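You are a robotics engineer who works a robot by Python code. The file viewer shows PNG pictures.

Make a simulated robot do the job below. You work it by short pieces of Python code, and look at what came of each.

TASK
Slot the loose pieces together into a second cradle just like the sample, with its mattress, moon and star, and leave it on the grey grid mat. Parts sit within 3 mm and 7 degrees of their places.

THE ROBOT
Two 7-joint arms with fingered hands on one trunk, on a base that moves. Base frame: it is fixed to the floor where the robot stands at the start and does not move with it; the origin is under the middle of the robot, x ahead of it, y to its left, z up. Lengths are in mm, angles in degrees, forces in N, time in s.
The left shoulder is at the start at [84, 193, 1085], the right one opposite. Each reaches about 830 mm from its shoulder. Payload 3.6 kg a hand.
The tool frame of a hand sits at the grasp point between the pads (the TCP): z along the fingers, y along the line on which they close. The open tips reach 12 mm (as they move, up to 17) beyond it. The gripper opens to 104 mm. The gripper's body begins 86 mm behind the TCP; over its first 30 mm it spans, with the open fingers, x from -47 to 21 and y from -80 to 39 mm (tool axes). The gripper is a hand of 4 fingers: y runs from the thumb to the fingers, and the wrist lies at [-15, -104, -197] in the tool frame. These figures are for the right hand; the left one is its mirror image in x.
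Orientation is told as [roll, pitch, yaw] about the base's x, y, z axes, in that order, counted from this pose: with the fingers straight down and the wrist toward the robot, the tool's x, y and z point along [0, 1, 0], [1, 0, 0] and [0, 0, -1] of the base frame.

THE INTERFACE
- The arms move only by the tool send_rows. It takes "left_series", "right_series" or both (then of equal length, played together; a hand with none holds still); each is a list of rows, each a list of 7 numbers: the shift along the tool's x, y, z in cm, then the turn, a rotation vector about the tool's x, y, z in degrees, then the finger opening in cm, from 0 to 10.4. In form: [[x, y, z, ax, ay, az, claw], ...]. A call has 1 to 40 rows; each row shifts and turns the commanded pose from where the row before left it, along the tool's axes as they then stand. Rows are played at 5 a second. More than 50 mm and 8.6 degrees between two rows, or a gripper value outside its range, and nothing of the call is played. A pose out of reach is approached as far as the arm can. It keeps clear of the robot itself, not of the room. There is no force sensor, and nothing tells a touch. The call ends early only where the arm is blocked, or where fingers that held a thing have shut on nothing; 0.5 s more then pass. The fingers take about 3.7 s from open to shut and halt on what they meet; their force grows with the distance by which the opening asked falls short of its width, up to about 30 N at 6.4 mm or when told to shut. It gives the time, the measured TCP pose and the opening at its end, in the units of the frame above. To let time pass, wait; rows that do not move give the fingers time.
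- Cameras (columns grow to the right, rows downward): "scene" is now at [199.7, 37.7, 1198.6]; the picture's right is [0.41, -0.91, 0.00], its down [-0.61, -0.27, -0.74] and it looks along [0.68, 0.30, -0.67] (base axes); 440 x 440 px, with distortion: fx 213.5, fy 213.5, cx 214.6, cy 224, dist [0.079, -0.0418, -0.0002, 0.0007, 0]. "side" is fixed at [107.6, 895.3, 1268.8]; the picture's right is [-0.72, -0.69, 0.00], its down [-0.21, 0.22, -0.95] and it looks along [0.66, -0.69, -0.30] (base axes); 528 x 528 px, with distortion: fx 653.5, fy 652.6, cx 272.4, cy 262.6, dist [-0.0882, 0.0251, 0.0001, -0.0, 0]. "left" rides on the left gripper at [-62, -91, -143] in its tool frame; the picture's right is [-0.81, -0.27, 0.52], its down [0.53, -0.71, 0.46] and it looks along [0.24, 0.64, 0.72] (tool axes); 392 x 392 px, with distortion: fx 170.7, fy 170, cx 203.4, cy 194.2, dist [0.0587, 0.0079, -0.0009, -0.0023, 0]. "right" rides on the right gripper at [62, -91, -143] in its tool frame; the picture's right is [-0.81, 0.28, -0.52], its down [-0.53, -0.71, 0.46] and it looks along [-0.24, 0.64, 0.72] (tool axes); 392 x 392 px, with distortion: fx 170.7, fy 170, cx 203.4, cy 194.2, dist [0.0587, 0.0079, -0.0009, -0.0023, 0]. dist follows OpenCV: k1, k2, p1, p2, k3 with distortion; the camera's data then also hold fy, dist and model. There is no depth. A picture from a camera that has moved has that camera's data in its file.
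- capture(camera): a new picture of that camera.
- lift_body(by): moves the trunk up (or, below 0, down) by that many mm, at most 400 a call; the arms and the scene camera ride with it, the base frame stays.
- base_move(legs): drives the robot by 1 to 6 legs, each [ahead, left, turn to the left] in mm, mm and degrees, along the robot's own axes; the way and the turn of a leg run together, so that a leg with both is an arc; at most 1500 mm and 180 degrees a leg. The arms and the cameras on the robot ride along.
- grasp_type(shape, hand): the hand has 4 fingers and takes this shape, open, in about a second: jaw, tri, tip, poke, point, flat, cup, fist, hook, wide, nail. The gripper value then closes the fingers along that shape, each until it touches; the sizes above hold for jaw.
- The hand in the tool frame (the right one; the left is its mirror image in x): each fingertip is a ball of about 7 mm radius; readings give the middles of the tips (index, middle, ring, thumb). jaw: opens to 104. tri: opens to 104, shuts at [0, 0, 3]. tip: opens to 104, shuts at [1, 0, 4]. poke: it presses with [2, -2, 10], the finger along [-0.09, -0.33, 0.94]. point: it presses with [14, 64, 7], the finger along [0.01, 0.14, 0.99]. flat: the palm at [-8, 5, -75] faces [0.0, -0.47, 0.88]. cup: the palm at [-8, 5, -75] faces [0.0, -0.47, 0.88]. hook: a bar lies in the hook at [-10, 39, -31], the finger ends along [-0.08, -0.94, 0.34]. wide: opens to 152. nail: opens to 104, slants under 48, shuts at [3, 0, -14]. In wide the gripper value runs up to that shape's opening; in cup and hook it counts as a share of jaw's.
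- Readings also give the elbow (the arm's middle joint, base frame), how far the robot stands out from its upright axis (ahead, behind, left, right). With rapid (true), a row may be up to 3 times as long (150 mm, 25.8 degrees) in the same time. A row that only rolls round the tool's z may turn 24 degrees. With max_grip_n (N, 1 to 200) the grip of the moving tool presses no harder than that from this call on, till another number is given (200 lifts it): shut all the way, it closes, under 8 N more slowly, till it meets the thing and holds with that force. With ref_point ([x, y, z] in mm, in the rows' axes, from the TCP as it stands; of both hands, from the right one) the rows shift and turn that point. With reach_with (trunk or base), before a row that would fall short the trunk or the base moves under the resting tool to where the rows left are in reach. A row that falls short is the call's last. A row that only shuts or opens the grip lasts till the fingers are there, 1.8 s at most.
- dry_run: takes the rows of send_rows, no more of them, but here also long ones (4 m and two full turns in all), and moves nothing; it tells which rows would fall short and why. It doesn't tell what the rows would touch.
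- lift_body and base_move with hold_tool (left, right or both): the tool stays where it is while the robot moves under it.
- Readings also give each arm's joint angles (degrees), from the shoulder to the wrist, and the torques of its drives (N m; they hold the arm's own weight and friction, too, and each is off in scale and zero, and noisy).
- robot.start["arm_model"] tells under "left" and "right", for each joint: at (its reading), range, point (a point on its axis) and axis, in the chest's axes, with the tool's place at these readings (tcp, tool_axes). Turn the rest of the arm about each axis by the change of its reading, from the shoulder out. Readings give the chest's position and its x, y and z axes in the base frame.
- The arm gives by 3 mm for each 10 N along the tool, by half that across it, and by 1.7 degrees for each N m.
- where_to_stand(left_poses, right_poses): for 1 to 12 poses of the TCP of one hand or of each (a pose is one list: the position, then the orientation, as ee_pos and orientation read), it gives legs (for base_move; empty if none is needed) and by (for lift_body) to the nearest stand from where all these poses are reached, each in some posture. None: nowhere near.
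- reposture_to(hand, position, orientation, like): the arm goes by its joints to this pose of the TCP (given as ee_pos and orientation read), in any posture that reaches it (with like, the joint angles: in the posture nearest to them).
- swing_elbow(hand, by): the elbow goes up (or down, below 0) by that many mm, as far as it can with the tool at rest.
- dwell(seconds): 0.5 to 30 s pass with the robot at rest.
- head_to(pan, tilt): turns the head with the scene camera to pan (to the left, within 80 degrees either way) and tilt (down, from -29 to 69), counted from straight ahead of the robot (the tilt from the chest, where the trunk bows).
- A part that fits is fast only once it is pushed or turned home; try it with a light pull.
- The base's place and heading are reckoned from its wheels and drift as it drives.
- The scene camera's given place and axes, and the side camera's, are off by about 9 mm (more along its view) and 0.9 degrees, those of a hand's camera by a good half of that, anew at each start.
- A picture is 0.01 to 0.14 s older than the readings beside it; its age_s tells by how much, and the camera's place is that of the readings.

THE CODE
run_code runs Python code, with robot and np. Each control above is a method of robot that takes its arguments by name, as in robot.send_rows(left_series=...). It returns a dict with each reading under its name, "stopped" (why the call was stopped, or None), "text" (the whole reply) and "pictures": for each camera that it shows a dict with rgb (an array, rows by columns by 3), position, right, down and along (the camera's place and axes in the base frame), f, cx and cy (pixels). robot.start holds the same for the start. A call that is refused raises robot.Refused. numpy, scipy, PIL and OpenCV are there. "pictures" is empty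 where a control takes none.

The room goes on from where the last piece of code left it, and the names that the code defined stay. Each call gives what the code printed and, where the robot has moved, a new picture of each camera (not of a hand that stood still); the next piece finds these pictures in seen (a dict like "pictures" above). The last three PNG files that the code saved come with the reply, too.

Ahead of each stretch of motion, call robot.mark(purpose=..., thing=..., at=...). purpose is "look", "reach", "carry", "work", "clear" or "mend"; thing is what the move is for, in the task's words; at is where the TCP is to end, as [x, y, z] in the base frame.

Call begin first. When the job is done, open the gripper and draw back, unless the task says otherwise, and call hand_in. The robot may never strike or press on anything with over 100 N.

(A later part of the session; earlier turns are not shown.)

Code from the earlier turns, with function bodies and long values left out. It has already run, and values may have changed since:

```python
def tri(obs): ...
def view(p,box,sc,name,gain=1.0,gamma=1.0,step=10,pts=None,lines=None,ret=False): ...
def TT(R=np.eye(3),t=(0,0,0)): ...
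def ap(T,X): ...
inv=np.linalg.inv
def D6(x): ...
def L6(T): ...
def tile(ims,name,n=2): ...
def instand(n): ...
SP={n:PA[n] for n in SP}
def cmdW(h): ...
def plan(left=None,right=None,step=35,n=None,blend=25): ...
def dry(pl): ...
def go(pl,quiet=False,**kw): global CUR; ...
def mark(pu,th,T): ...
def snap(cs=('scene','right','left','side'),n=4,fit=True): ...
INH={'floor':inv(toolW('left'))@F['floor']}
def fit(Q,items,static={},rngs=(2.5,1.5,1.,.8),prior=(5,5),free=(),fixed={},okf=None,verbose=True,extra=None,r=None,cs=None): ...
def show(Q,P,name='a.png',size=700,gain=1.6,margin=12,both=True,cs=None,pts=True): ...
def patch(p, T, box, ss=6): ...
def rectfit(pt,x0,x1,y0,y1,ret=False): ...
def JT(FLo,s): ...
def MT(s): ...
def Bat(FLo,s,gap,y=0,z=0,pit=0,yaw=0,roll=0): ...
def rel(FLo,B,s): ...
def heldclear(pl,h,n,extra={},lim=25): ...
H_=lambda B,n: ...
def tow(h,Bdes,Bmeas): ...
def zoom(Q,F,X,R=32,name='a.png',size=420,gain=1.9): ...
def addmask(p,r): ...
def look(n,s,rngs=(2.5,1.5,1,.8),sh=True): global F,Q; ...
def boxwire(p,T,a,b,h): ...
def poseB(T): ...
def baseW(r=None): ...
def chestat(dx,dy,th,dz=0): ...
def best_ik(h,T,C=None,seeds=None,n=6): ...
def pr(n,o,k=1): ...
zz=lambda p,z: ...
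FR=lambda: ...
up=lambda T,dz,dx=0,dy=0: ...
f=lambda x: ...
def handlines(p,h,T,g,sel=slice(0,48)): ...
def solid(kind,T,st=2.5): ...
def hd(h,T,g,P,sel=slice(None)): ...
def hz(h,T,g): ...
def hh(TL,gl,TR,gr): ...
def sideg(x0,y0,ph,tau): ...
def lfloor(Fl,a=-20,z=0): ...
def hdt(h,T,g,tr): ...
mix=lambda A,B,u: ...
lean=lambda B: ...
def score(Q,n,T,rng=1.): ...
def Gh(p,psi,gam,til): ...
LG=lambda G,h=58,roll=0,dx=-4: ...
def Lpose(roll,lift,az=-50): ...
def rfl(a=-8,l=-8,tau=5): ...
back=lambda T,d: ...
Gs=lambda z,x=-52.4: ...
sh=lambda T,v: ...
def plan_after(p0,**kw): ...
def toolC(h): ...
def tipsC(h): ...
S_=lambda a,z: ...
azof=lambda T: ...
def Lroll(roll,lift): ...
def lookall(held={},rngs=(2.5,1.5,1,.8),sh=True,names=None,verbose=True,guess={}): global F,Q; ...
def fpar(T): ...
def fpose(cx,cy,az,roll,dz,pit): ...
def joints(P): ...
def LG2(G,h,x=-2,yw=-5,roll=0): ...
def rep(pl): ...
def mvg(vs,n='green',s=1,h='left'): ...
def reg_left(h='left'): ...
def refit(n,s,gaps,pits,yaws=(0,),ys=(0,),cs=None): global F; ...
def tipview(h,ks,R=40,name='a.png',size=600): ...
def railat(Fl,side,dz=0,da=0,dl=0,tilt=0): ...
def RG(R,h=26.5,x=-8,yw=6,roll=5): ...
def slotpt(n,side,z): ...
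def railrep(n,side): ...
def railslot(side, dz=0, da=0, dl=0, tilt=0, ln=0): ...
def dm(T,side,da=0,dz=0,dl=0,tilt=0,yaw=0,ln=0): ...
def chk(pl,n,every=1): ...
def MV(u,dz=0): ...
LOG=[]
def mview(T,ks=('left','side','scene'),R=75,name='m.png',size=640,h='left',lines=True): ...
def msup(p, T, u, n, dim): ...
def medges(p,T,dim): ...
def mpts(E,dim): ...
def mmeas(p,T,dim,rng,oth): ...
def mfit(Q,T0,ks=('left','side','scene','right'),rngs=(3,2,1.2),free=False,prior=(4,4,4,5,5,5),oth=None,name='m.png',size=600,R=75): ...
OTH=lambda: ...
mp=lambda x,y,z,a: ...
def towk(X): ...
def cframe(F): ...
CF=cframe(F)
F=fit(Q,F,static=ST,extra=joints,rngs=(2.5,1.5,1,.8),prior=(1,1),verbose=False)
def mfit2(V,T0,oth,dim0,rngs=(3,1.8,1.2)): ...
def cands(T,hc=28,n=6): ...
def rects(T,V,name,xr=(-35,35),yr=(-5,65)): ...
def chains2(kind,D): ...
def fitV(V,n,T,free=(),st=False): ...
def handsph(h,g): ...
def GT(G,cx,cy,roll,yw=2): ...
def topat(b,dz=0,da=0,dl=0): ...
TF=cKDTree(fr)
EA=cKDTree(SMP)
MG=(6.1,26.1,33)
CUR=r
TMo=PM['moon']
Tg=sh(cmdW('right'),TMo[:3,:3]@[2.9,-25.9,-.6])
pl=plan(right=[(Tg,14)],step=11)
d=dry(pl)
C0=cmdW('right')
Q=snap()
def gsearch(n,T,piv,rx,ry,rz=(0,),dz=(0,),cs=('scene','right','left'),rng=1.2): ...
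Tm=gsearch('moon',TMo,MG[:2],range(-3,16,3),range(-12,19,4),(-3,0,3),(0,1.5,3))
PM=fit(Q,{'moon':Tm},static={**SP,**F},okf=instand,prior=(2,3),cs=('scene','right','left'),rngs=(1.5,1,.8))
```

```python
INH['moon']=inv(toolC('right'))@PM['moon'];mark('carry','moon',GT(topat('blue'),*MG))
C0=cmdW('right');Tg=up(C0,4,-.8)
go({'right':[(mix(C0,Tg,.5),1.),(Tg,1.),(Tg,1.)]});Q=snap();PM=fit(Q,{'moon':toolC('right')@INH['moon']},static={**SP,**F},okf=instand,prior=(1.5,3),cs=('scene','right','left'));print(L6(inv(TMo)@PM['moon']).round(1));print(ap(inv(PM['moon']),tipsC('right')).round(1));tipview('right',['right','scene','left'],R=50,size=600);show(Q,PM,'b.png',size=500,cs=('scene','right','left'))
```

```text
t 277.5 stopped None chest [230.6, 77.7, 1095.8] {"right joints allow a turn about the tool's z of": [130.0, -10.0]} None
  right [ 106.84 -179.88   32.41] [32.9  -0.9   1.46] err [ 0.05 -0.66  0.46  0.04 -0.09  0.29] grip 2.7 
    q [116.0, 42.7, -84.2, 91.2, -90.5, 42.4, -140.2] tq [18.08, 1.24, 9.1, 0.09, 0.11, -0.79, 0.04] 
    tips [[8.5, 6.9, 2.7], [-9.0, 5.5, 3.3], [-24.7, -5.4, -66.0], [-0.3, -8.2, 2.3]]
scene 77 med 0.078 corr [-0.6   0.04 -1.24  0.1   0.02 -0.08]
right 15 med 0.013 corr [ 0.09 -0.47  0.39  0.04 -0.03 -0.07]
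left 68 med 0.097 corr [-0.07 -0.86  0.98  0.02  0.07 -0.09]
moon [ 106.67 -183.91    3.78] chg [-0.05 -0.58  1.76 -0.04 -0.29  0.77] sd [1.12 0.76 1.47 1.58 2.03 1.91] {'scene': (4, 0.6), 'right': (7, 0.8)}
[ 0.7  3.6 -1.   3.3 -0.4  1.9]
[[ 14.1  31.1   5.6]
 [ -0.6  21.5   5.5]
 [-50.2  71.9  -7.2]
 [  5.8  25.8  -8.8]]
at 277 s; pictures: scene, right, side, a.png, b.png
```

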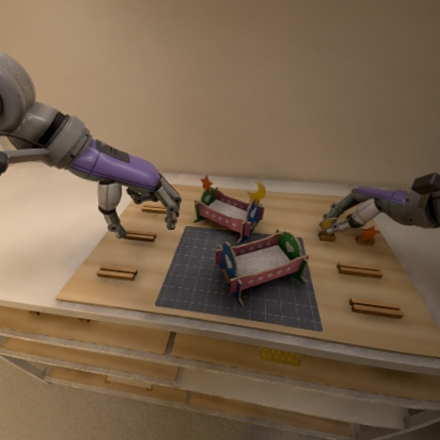

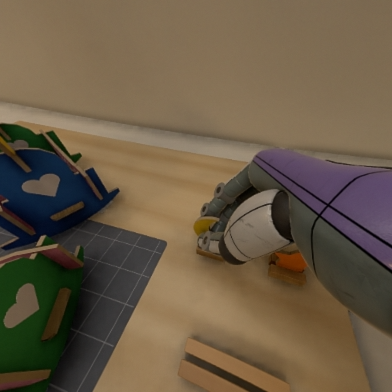

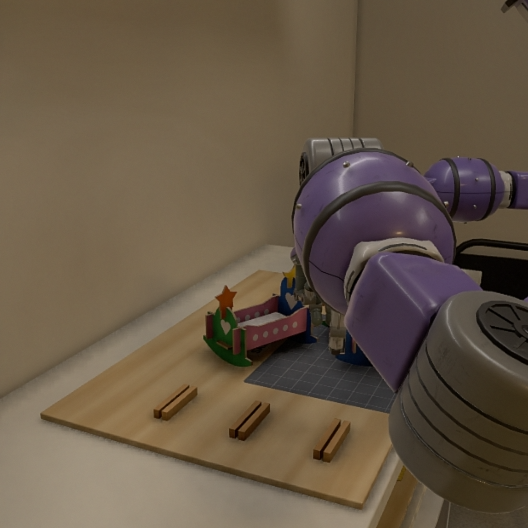

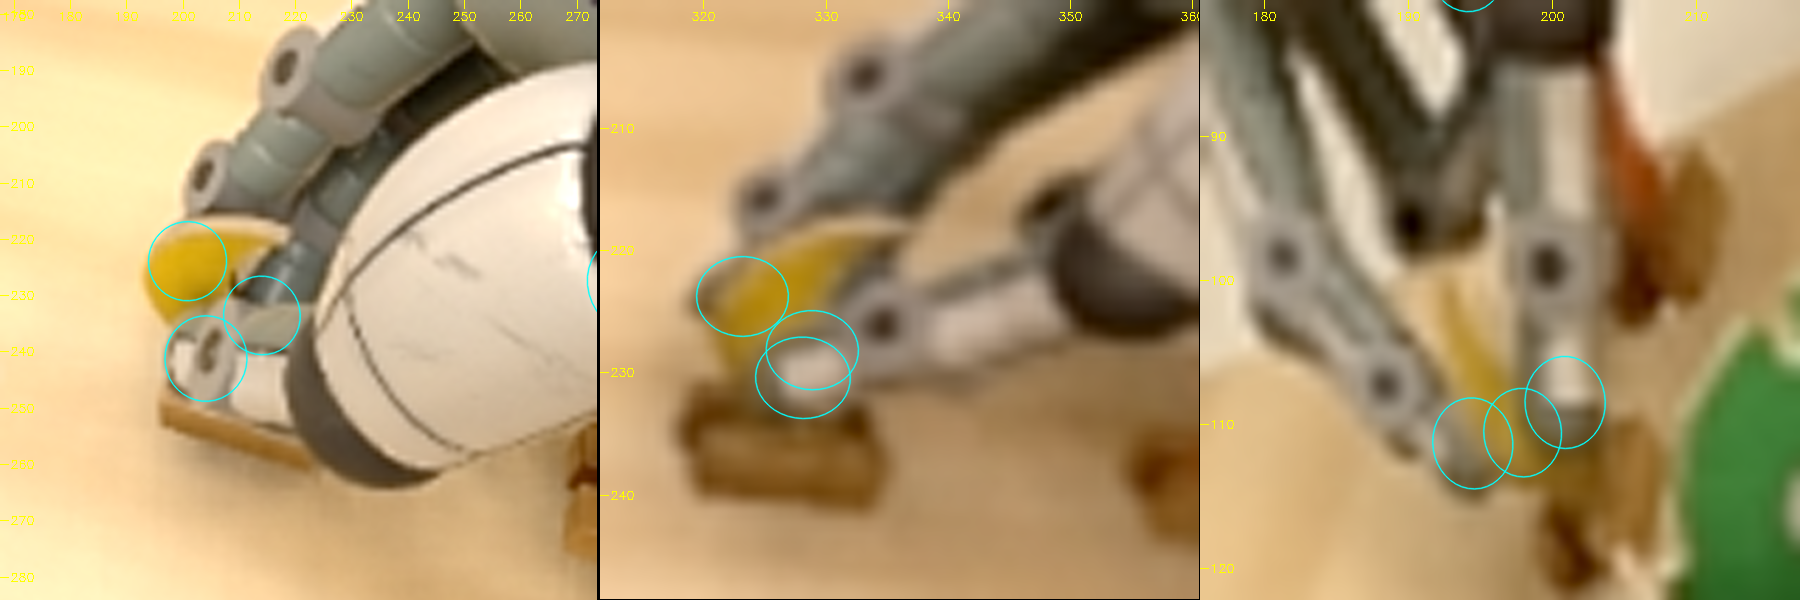

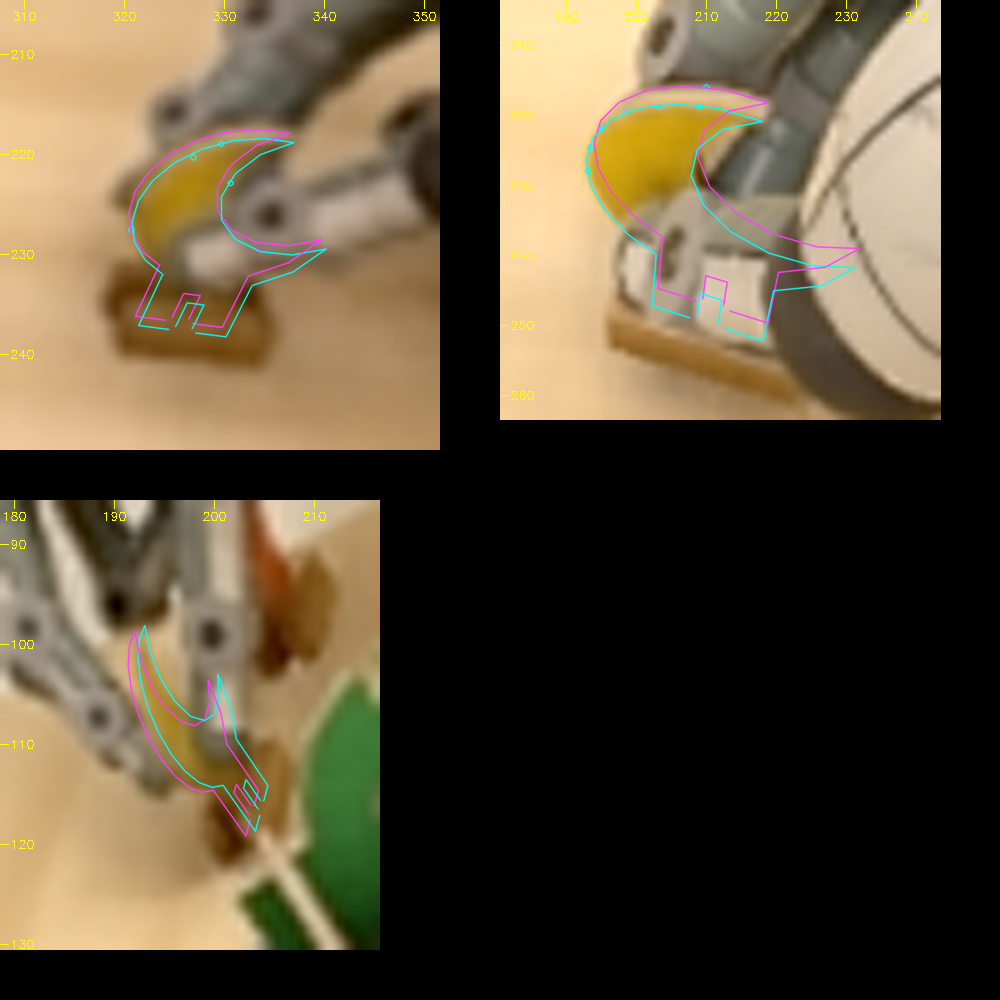

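```python
INH['moon']=inv(toolC('right'))@PM['moon']@TT(t=(0,0,-1.2))
C0=cmdW('right');Tp=H_(topat('blue',24),'moon');T1=up(C0,22);T2=up(mix(C0,Tp,.22),62,-6,-4);T3=up(mix(C0,Tp,.85),24,-2,-2)
pl=plan(right=[(T1,None,2),(T2,None),(T3,None),(Tp,None,1.5)],step=26,blend=22);d=dry(pl)
for T,g in pl['right']:
    c=solid('moon',T@INH['moon'],3.);print(T[:3,3].round(0),TF.query(c)[0].min().round(0),hdt('right',T,2,TF),hdt('right',T,2,EA),hh(toolC('left'),65,T,2)[0])
cl=[(TF.query(solid('moon',T@INH['moon'],3.))[0].min(),hdt('right',T,2,TF),hdt('right',T,2,EA)) for T,g in pl['right']];cl=np.array(cl).min(0)
if 'every row' in d['text'] and cl[0]>6 and cl[1]>15 and cl[2]>20:
    go(pl);F['moon']=toolC('right')@INH['moon'];Fo=dict(F)
    Q=snap(('scene','right','left'));Fs={n:F[n] for n in('blue','green','railA','railB')}
    PM=fit(Q,{'moon':toolC('right')@INH['moon']},static={**SP,**Fs},prior=(2,3),rngs=(3,2,1.2,.8));print(L6(inv(topat('blue'))@PM['moon']).round(1));print(ap(inv(PM['moon']),tipsC('right')).round(1));show(Q,PM,'b.png',size=600);zoom(Q,{'moon':PM['moon'],'blue':F['blue']},topat('blue',30)[:3,3],R=45,size=600)
```

```text
17 rows: every row is in reach
right fingertips at the last pose, as now bent (base frame): [[562.0, 221.0, 1007.0], [574.0, 211.0, 998.0], [604.0, 169.0, 1048.0], [560.0, 204.0, 1002.0]]
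[ 107. -180.   36.] 100.0 98.1 120.7 289.8
[ 107. -180.   43.] 100.0 98.2 120.8 291.2
[ 105. -178.   55.] 98.0 95.6 118.8 292.3
[  97. -170.   71.] 86.0 84.9 111.4 282.0
[  86. -158.   89.] 75.0 73.7 104.8 263.5
[  74. -146.  107.] 65.0 68.2 93.1 245.5
[  62. -131.  119.] 53.0 55.7 78.7 225.3
[  48. -111.  124.] 35.0 41.4 62.7 202.1
[ 34. -92. 128.] 21.0 35.1 51.1 179.0
[ 20. -72. 132.] 22.0 35.5 49.5 156.3
[  6. -52. 136.] 35.0 46.7 50.8 134.4
[ -8. -33. 140.] 56.0 59.1 57.4 113.1
[-21. -14. 143.] 36.0 44.2 63.8 93.2
[-31.   1. 142.] 20.0 33.5 69.6 77.5
[-39.  12. 139.] 11.0 25.0 75.4 66.7
[-43.  19. 137.] 9.0 21.1 79.8 60.7
[-44.  21. 136.] 9.0 20.3 81.1 58.8
t 281.3 stopped None chest [230.6, 78.3, 1096.6] {"right joints allow a turn about the tool's z of": [350.0, -20.0]} None
  right [-44.04  21.2  136.21] [31.2  -4.2  32.36] err [-0.07  0.32  0.25 -0.14  0.22  0.08] grip 2.7 
    q [126.8, 31.6, -79.9, 115.5, -86.5, 49.1, -132.4] tq [15.04, 0.88, 9.04, -1.19, -0.08, -0.85, 0.03] 
    tips [[8.8, 5.4, 2.2], [-9.0, 5.5, 3.3], [-24.7, -5.4, -66.0], [-0.3, -8.2, 2.3]]
scene 73 med 0.071 corr [-1.16  0.26 -1.25  0.12  0.08 -0.11]
right 41 med 0.067 corr [ 0.26 -0.16  0.13 -0.04  0.14 -0.13]
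left 65 med 0.087 corr [ 0.21 -0.99  0.78 -0.    0.02 -0.1 ]
moon [-39.98  17.23 108.12] chg [ 0.38  0.42  1.53 -1.09  1.28 -0.92] sd [0.82 0.38 0.44 0.54 1.02 1.17] {'scene': (9, 0.3), 'right': (7, 0.4), 'left': (4, 0.2)}
[-0.2 24.2  2.2 -1.2  1.1 -0.9]
[[ 13.   31.2   4.9]
 [ -1.5  20.8   5.7]
 [-51.7  70.7  -7. ]
 [  5.2  25.6  -8.3]]
at 281 s; pictures: scene, right, side, b.png, a.png
```

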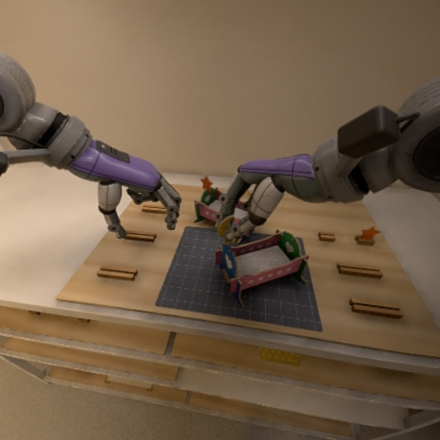

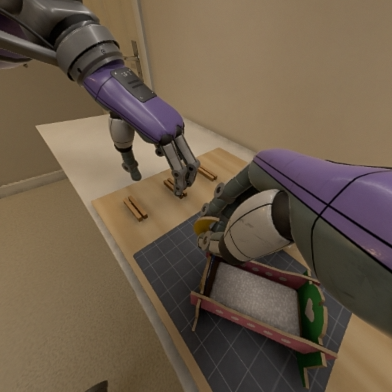

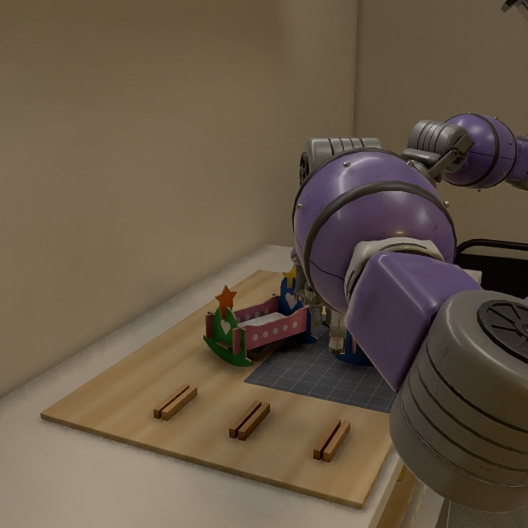

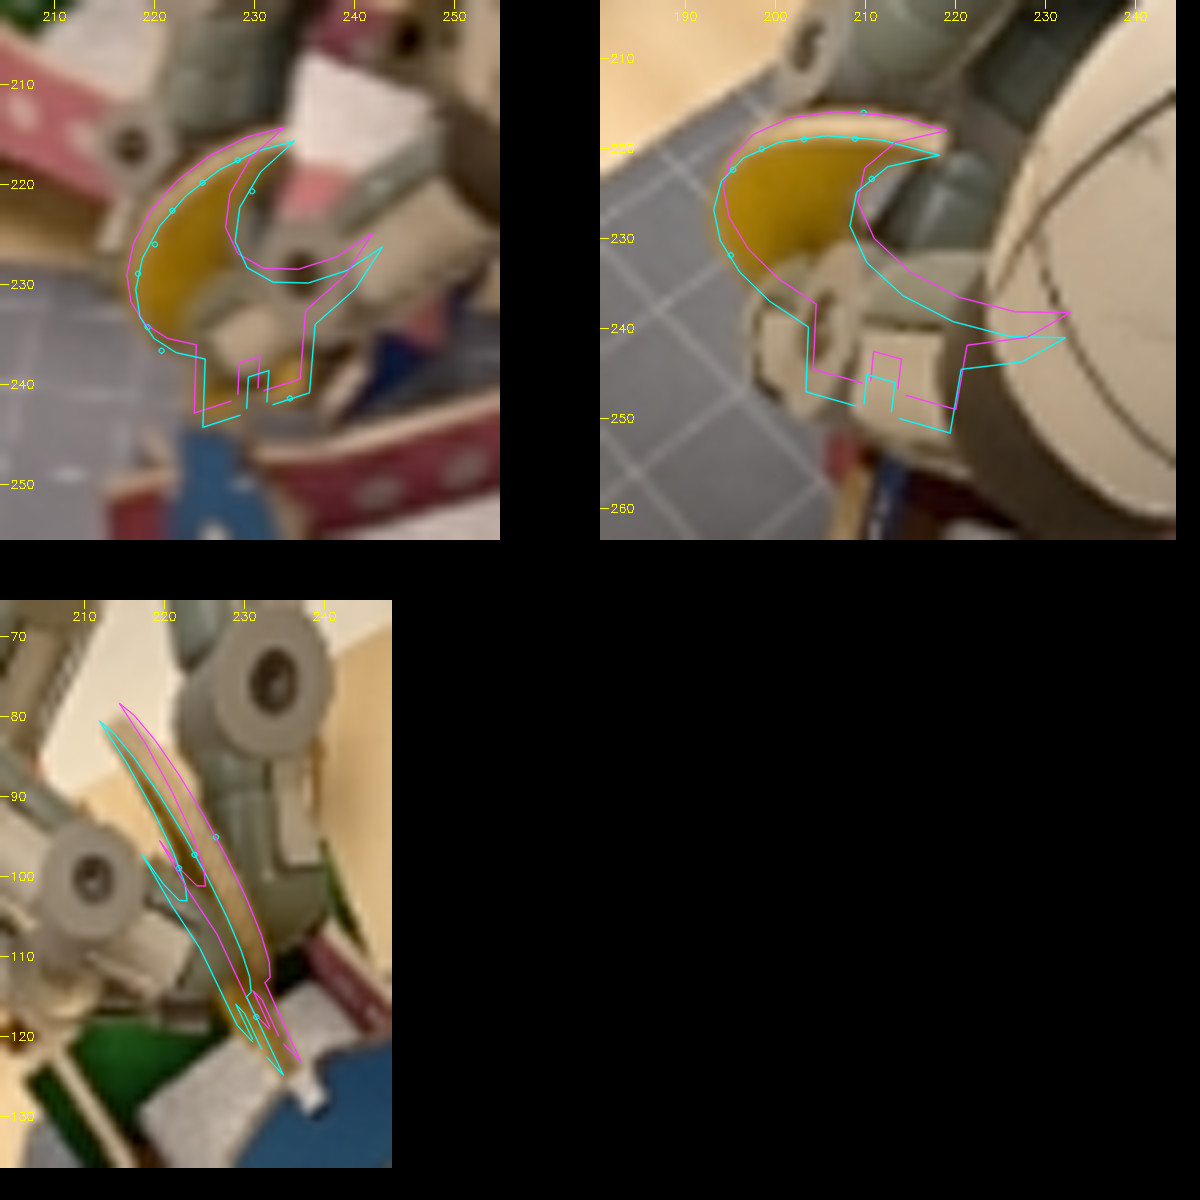

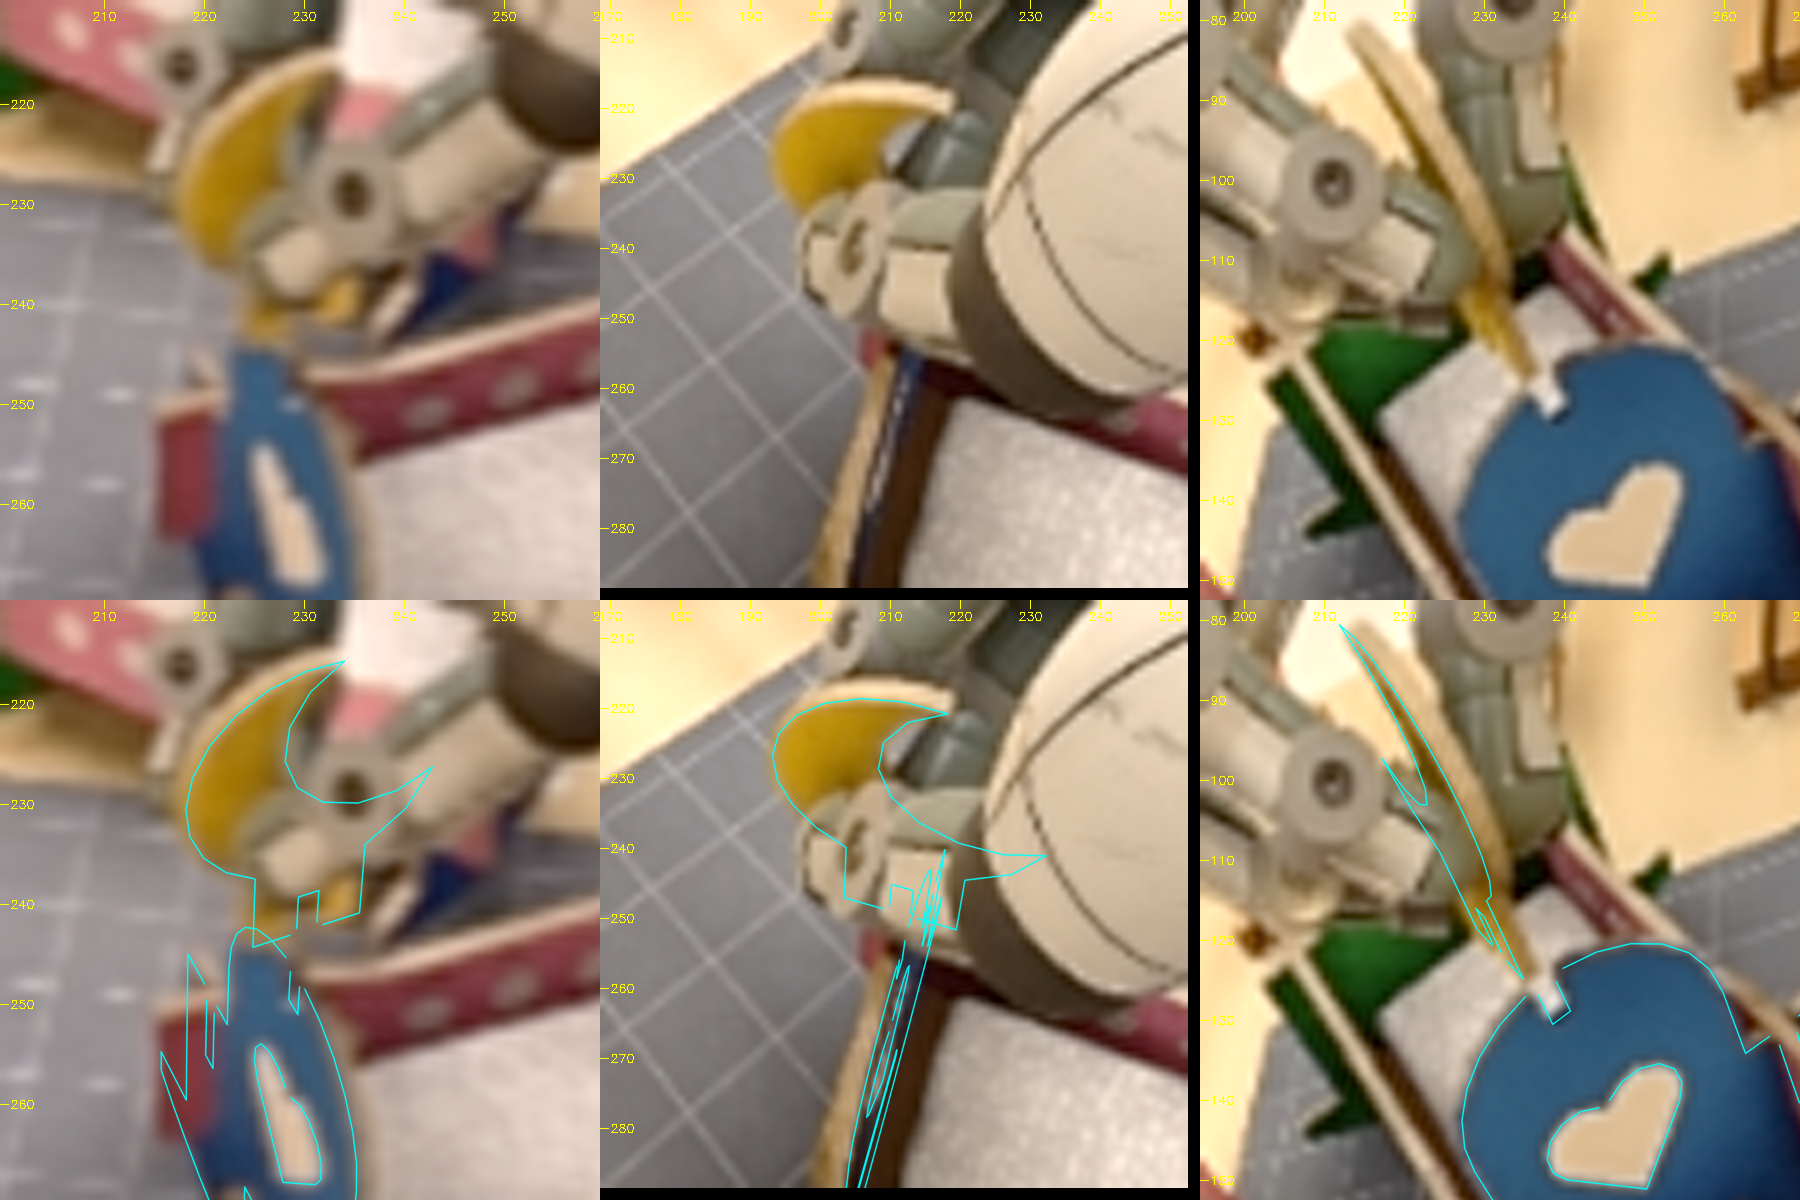

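```python
def looktop(n,b,prior=(1.5,1.5),held=True):
    global Q,F
    Q=snap(('scene','right','left'));g={k:F[k] for k in F if k!='floor'}
    if held: g[n]=toolC('right')@INH[n]
    pri={k:np.repeat((2,1.5),3) for k in g};pri[n]=np.repeat(prior,3)
    F.update(fit(Q,g,static=SP,prior=pri,rngs=(2.5,1.5,1,.8),verbose=False))
    if held: I=inv(toolC('right'))@F[n];print('slip',L6(inv(INH[n])@I).round(1));INH[n]=I
    print(n,'rel seat',L6(inv(topat(b))@F[n]).round(1),'cradle',L6(inv(CF)@cframe(F)).round(1),'lean',lean(F[b]))
    zoom(Q,{n:F[n],b:F[b]},topat(b,22)[:3,3],R=40,size=600)
F['moon']=PM['moon'];INH['moon']=inv(toolC('right'))@F['moon'];CF=cframe(F)
Tg=tow('right',topat('blue',17.6)@D6(np.array([0,0,0,-.4,.4,-.3])),F['moon'])
pl=plan(right=[(Tg,None)],step=3);d=dry(pl)
if 'every row' in d['text']: go(pl);looktop('moon','blue')
```

```text
4 rows: every row is in reach
right fingertips at the last pose, as now bent (base frame): [[561.0, 219.0, 1001.0], [573.0, 210.0, 991.0], [603.0, 168.0, 1041.0], [558.0, 203.0, 996.0]]
t 282.3 stopped None chest [230.6, 78.3, 1096.6] {"right joints allow a turn about the tool's z of": [350.0, -20.0]} None
  right [-44.88  20.01 129.71] [31.7  -3.3  31.76] err [-0.54  0.75 -0.05  0.07  0.12  0.  ] grip 2.7 
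    q [126.3, 31.8, -80.3, 115.7, -86.8, 49.2, -131.7] tq [14.95, 0.8, 8.34, -0.81, -0.09, -0.75, 0.13] 
    tips [[8.8, 5.4, 2.2], [-9.0, 5.5, 3.3], [-24.7, -5.4, -66.0], [-0.3, -8.2, 2.3]]
scene 74 med 0.083 corr [-0.74  0.27 -1.23  0.12  0.04 -0.09]
right 41 med 0.059 corr [ 0.8  -0.42  0.36  0.03  0.12 -0.18]
left 66 med 0.086 corr [ 0.32 -0.93  0.94  0.02  0.01 -0.08]
slip [ 1.   0.2 -0.4 -0.1  1.2  0.7]
moon rel seat [ 0.1 18.   0.6 -0.5  1.9  0.1] cradle [-0.2 -0.   0.2  0.1 -0.3 -0.1] lean 0.2
at 282 s; pictures: scene, right, side, a.png
```

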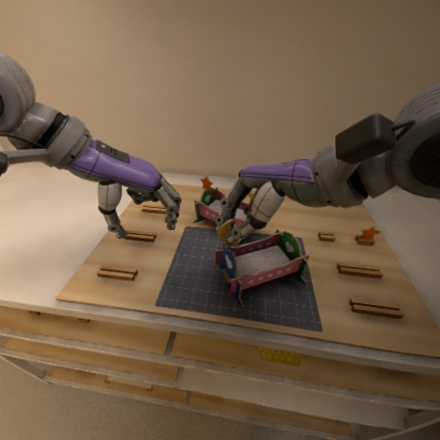

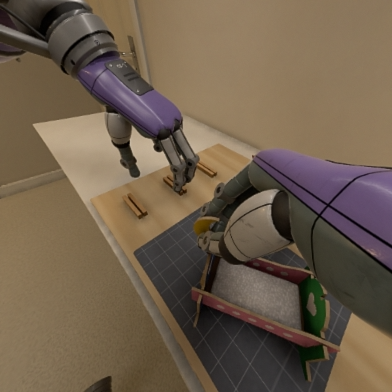

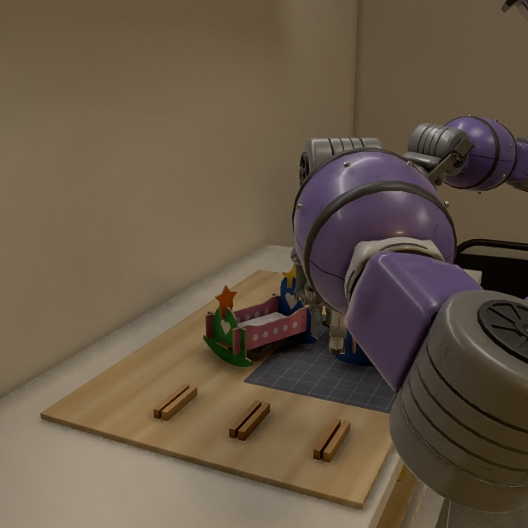

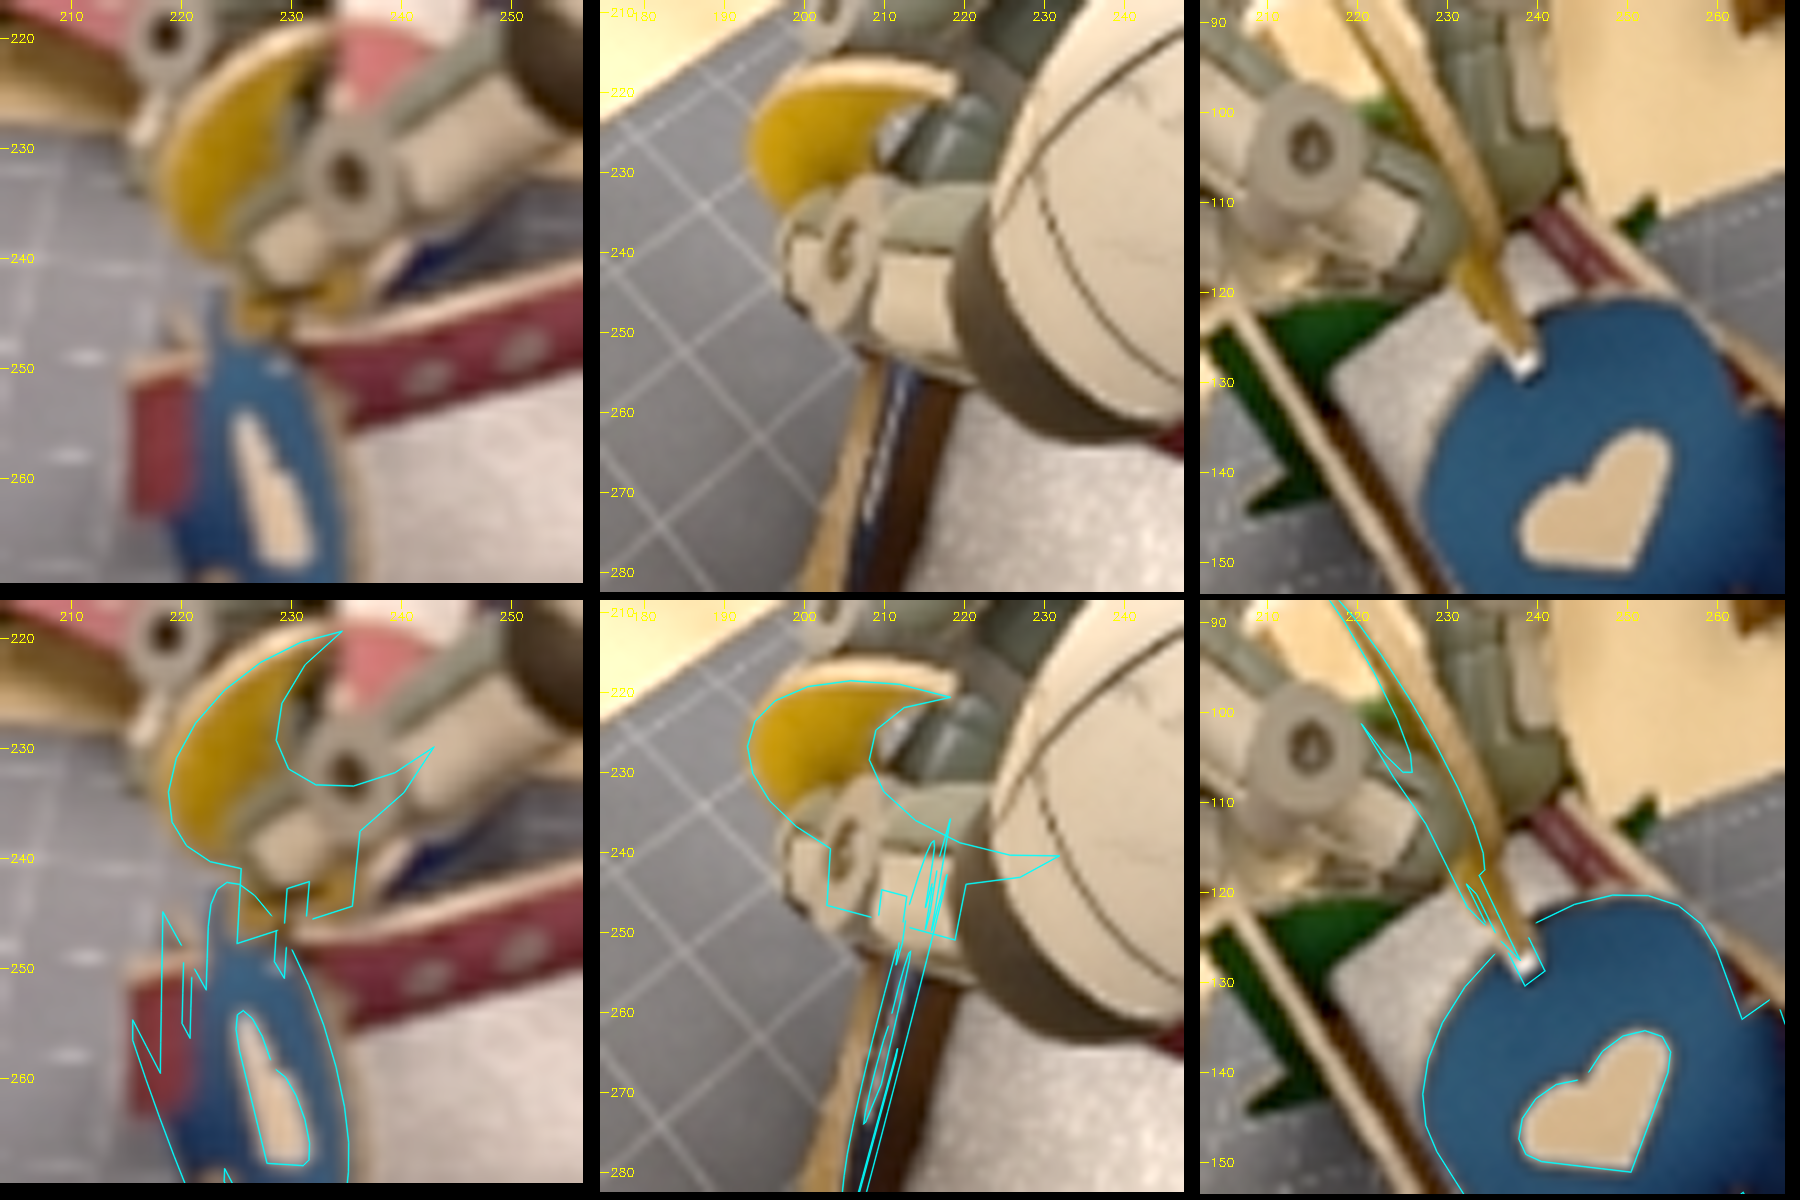

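```python
mark('work','moon',H_(topat('blue'),'moon'))
A=tow('right',topat('blue',15.5)@D6(np.array([0,0,0,-.3,1.2,0])),F['moon']);B=tow('right',topat('blue',4.5)@D6(np.array([0,0,0,-.3,1.2,0])),F['moon'])
pl=plan(right=[(A,None),(B,None)],step=3,blend=2);d=dry(pl)
if 'every row' in d['text']: go(pl);looktop('moon','blue')
```

```text
8 rows: every row is in reach
right fingertips at the last pose, as now bent (base frame): [[560.0, 219.0, 987.0], [573.0, 209.0, 978.0], [602.0, 167.0, 1027.0], [558.0, 203.0, 982.0]]
t 284.2 stopped None chest [230.5, 78.3, 1096.6] {"right joints allow a turn about the tool's z of": [350.0, -20.0]} None
  right [-45.56  20.78 117.21] [31.7  -3.3  31.26] err [ 0.81  1.04 -0.34  0.    0.25 -0.23] grip 2.7 
    q [124.9, 32.1, -81.4, 116.7, -89.5, 48.1, -130.5] tq [15.01, 1.37, 8.41, -0.88, -0.15, -0.9, 0.14] 
    tips [[8.8, 5.4, 2.2], [-9.0, 5.5, 3.3], [-24.7, -5.4, -66.0], [-0.3, -8.2, 2.3]]
scene 73 med 0.083 corr [-0.64  0.12 -1.18  0.1   0.03 -0.09]
right 39 med 0.066 corr [ 0.22 -1.22 -0.3   0.01  0.11 -0.1 ]
left 67 med 0.097 corr [ 0.27 -0.84  0.87  0.02  0.02 -0.09]
slip [-1.2 -2.4  0.2  0.3  0.4 -0. ]
moon rel seat [ 0.5  4.   0.2 -0.2  1.8  0.2] cradle [-0.2 -0.1  0.2 -0.  -0.3 -0.1] lean 0.2
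at 284 s; pictures: scene, right, side, a.png
```

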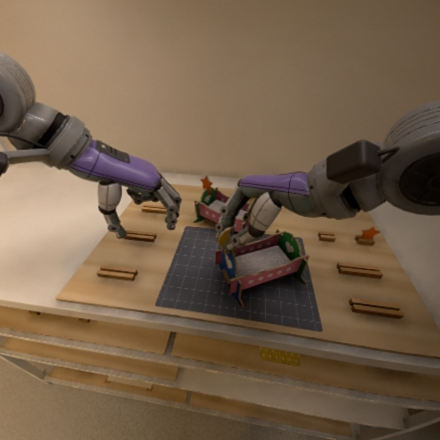

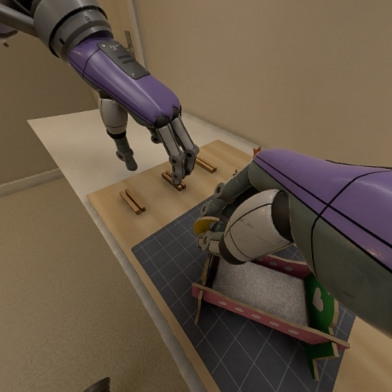

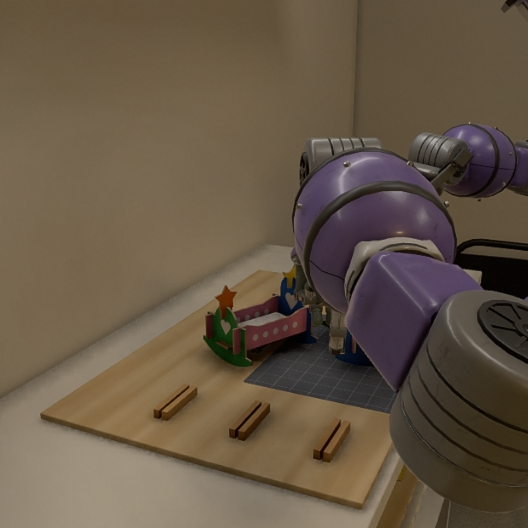

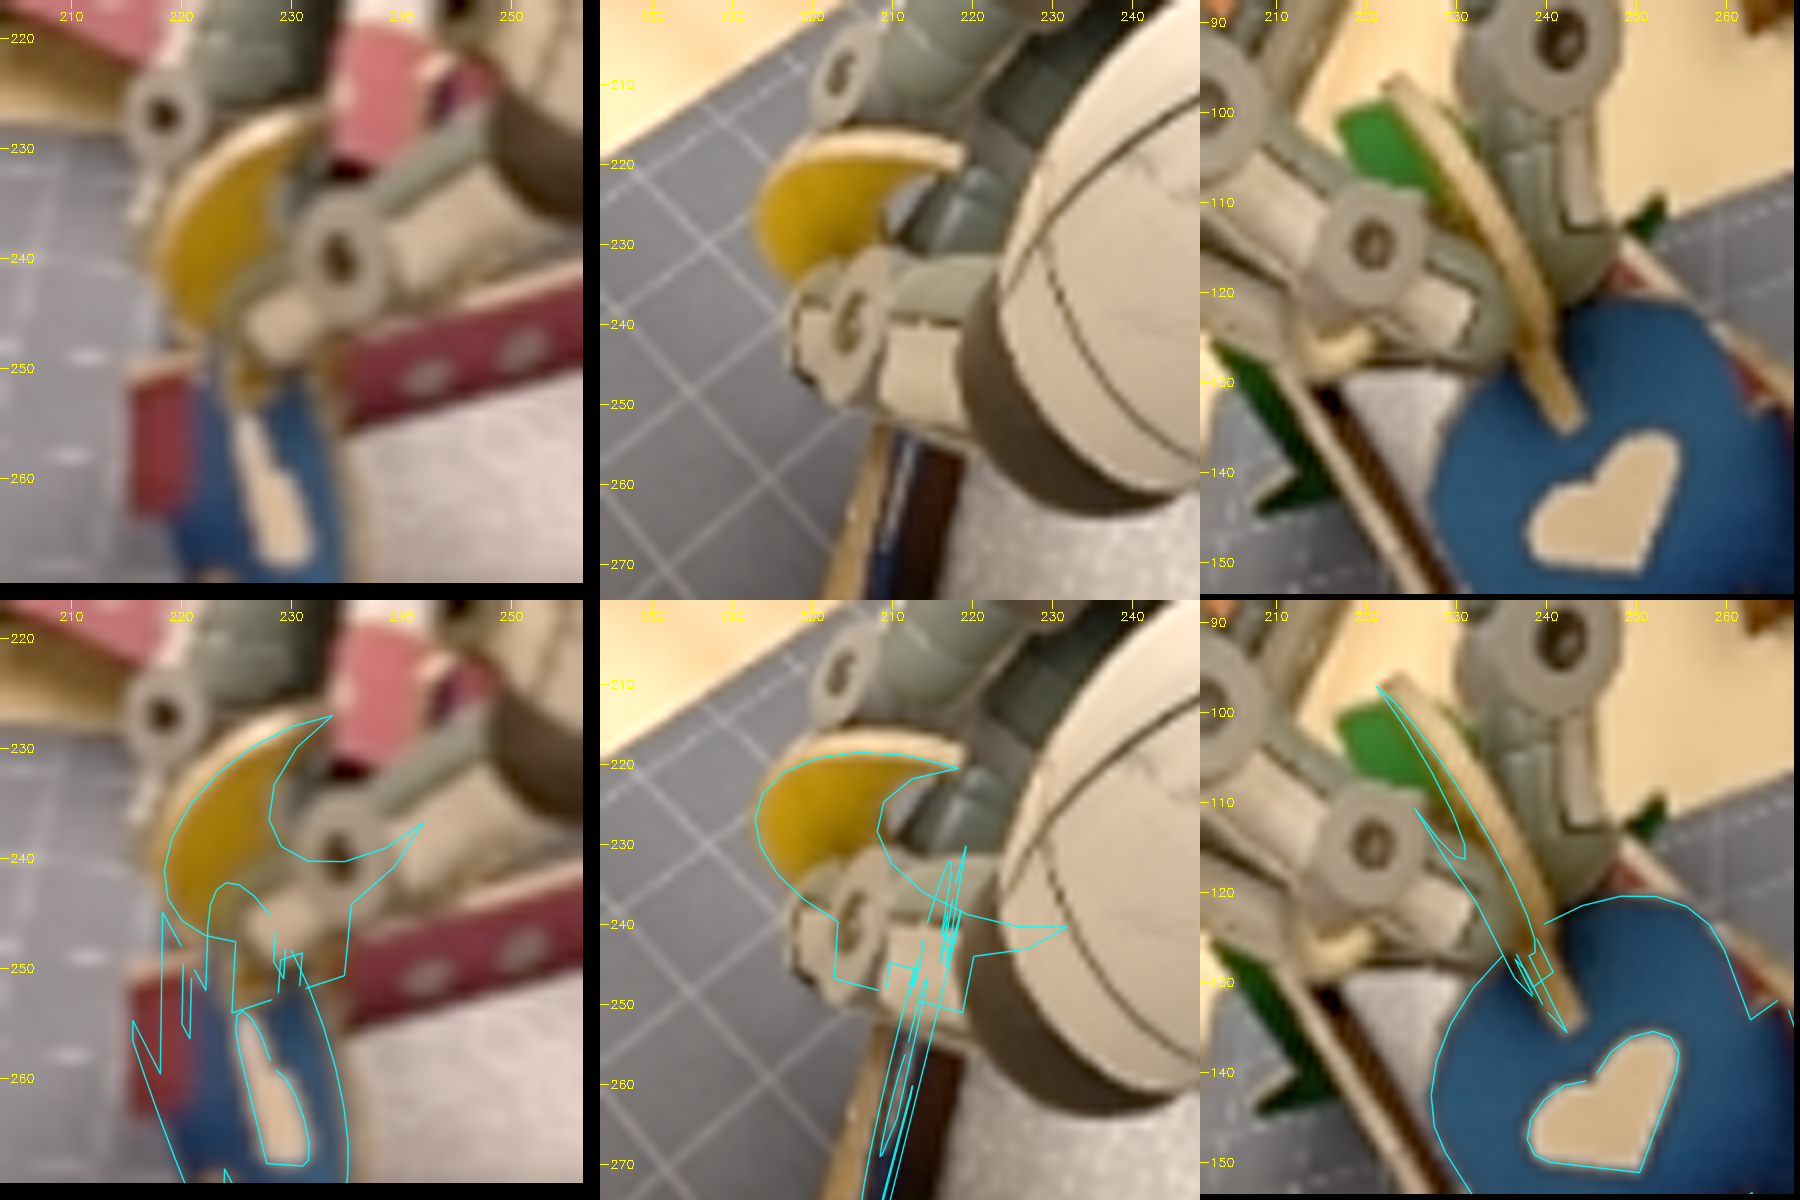

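```python
C0=cmdW('right');A=sh(C0,topat('blue')[:3,:3]@[-.3,-3.9,-.1])
go({'right':[(mix(C0,A,u),1.) for u in(.4,.75,1,1)]});looktop('moon','blue')
```

```text
t 285.1 stopped None chest [230.3, 78.3, 1096.7] {"right joints allow a turn about the tool's z of": [350.0, -20.0]} None
  right [-44.92  19.6  115.81] [31.7  -3.6  31.26] err [ 1.21  1.23 -3.02 -0.25  0.25 -0.39] grip 3.1 
    q [124.7, 32.3, -81.4, 116.7, -89.7, 47.9, -130.8] tq [12.7, 1.14, 5.96, -0.38, -0.1, 0.13, -0.1] 
    tips [[7.7, 6.9, 2.7], [-9.1, 6.6, 2.5], [-25.5, -4.4, -66.1], [-0.3, -8.2, 2.3]]
scene 74 med 0.068 corr [-0.68  0.09 -1.19  0.09  0.04 -0.07]
right 41 med 0.056 corr [ 0.25 -0.26  0.7  -0.08  0.08 -0.13]
left 66 med 0.083 corr [ 0.03 -0.79  0.92  0.05  0.07 -0.07]
slip [ 0.3  2.3 -0.5  1.  -2.1  0.6]
moon rel seat [ 0.5  3.4 -0.4  0.4 -0.1  0.1] cradle [ 0.2 -0.2  0.2 -0.1 -0.3 -0. ] lean 0.9
at 285 s; pictures: scene, side, a.png
```

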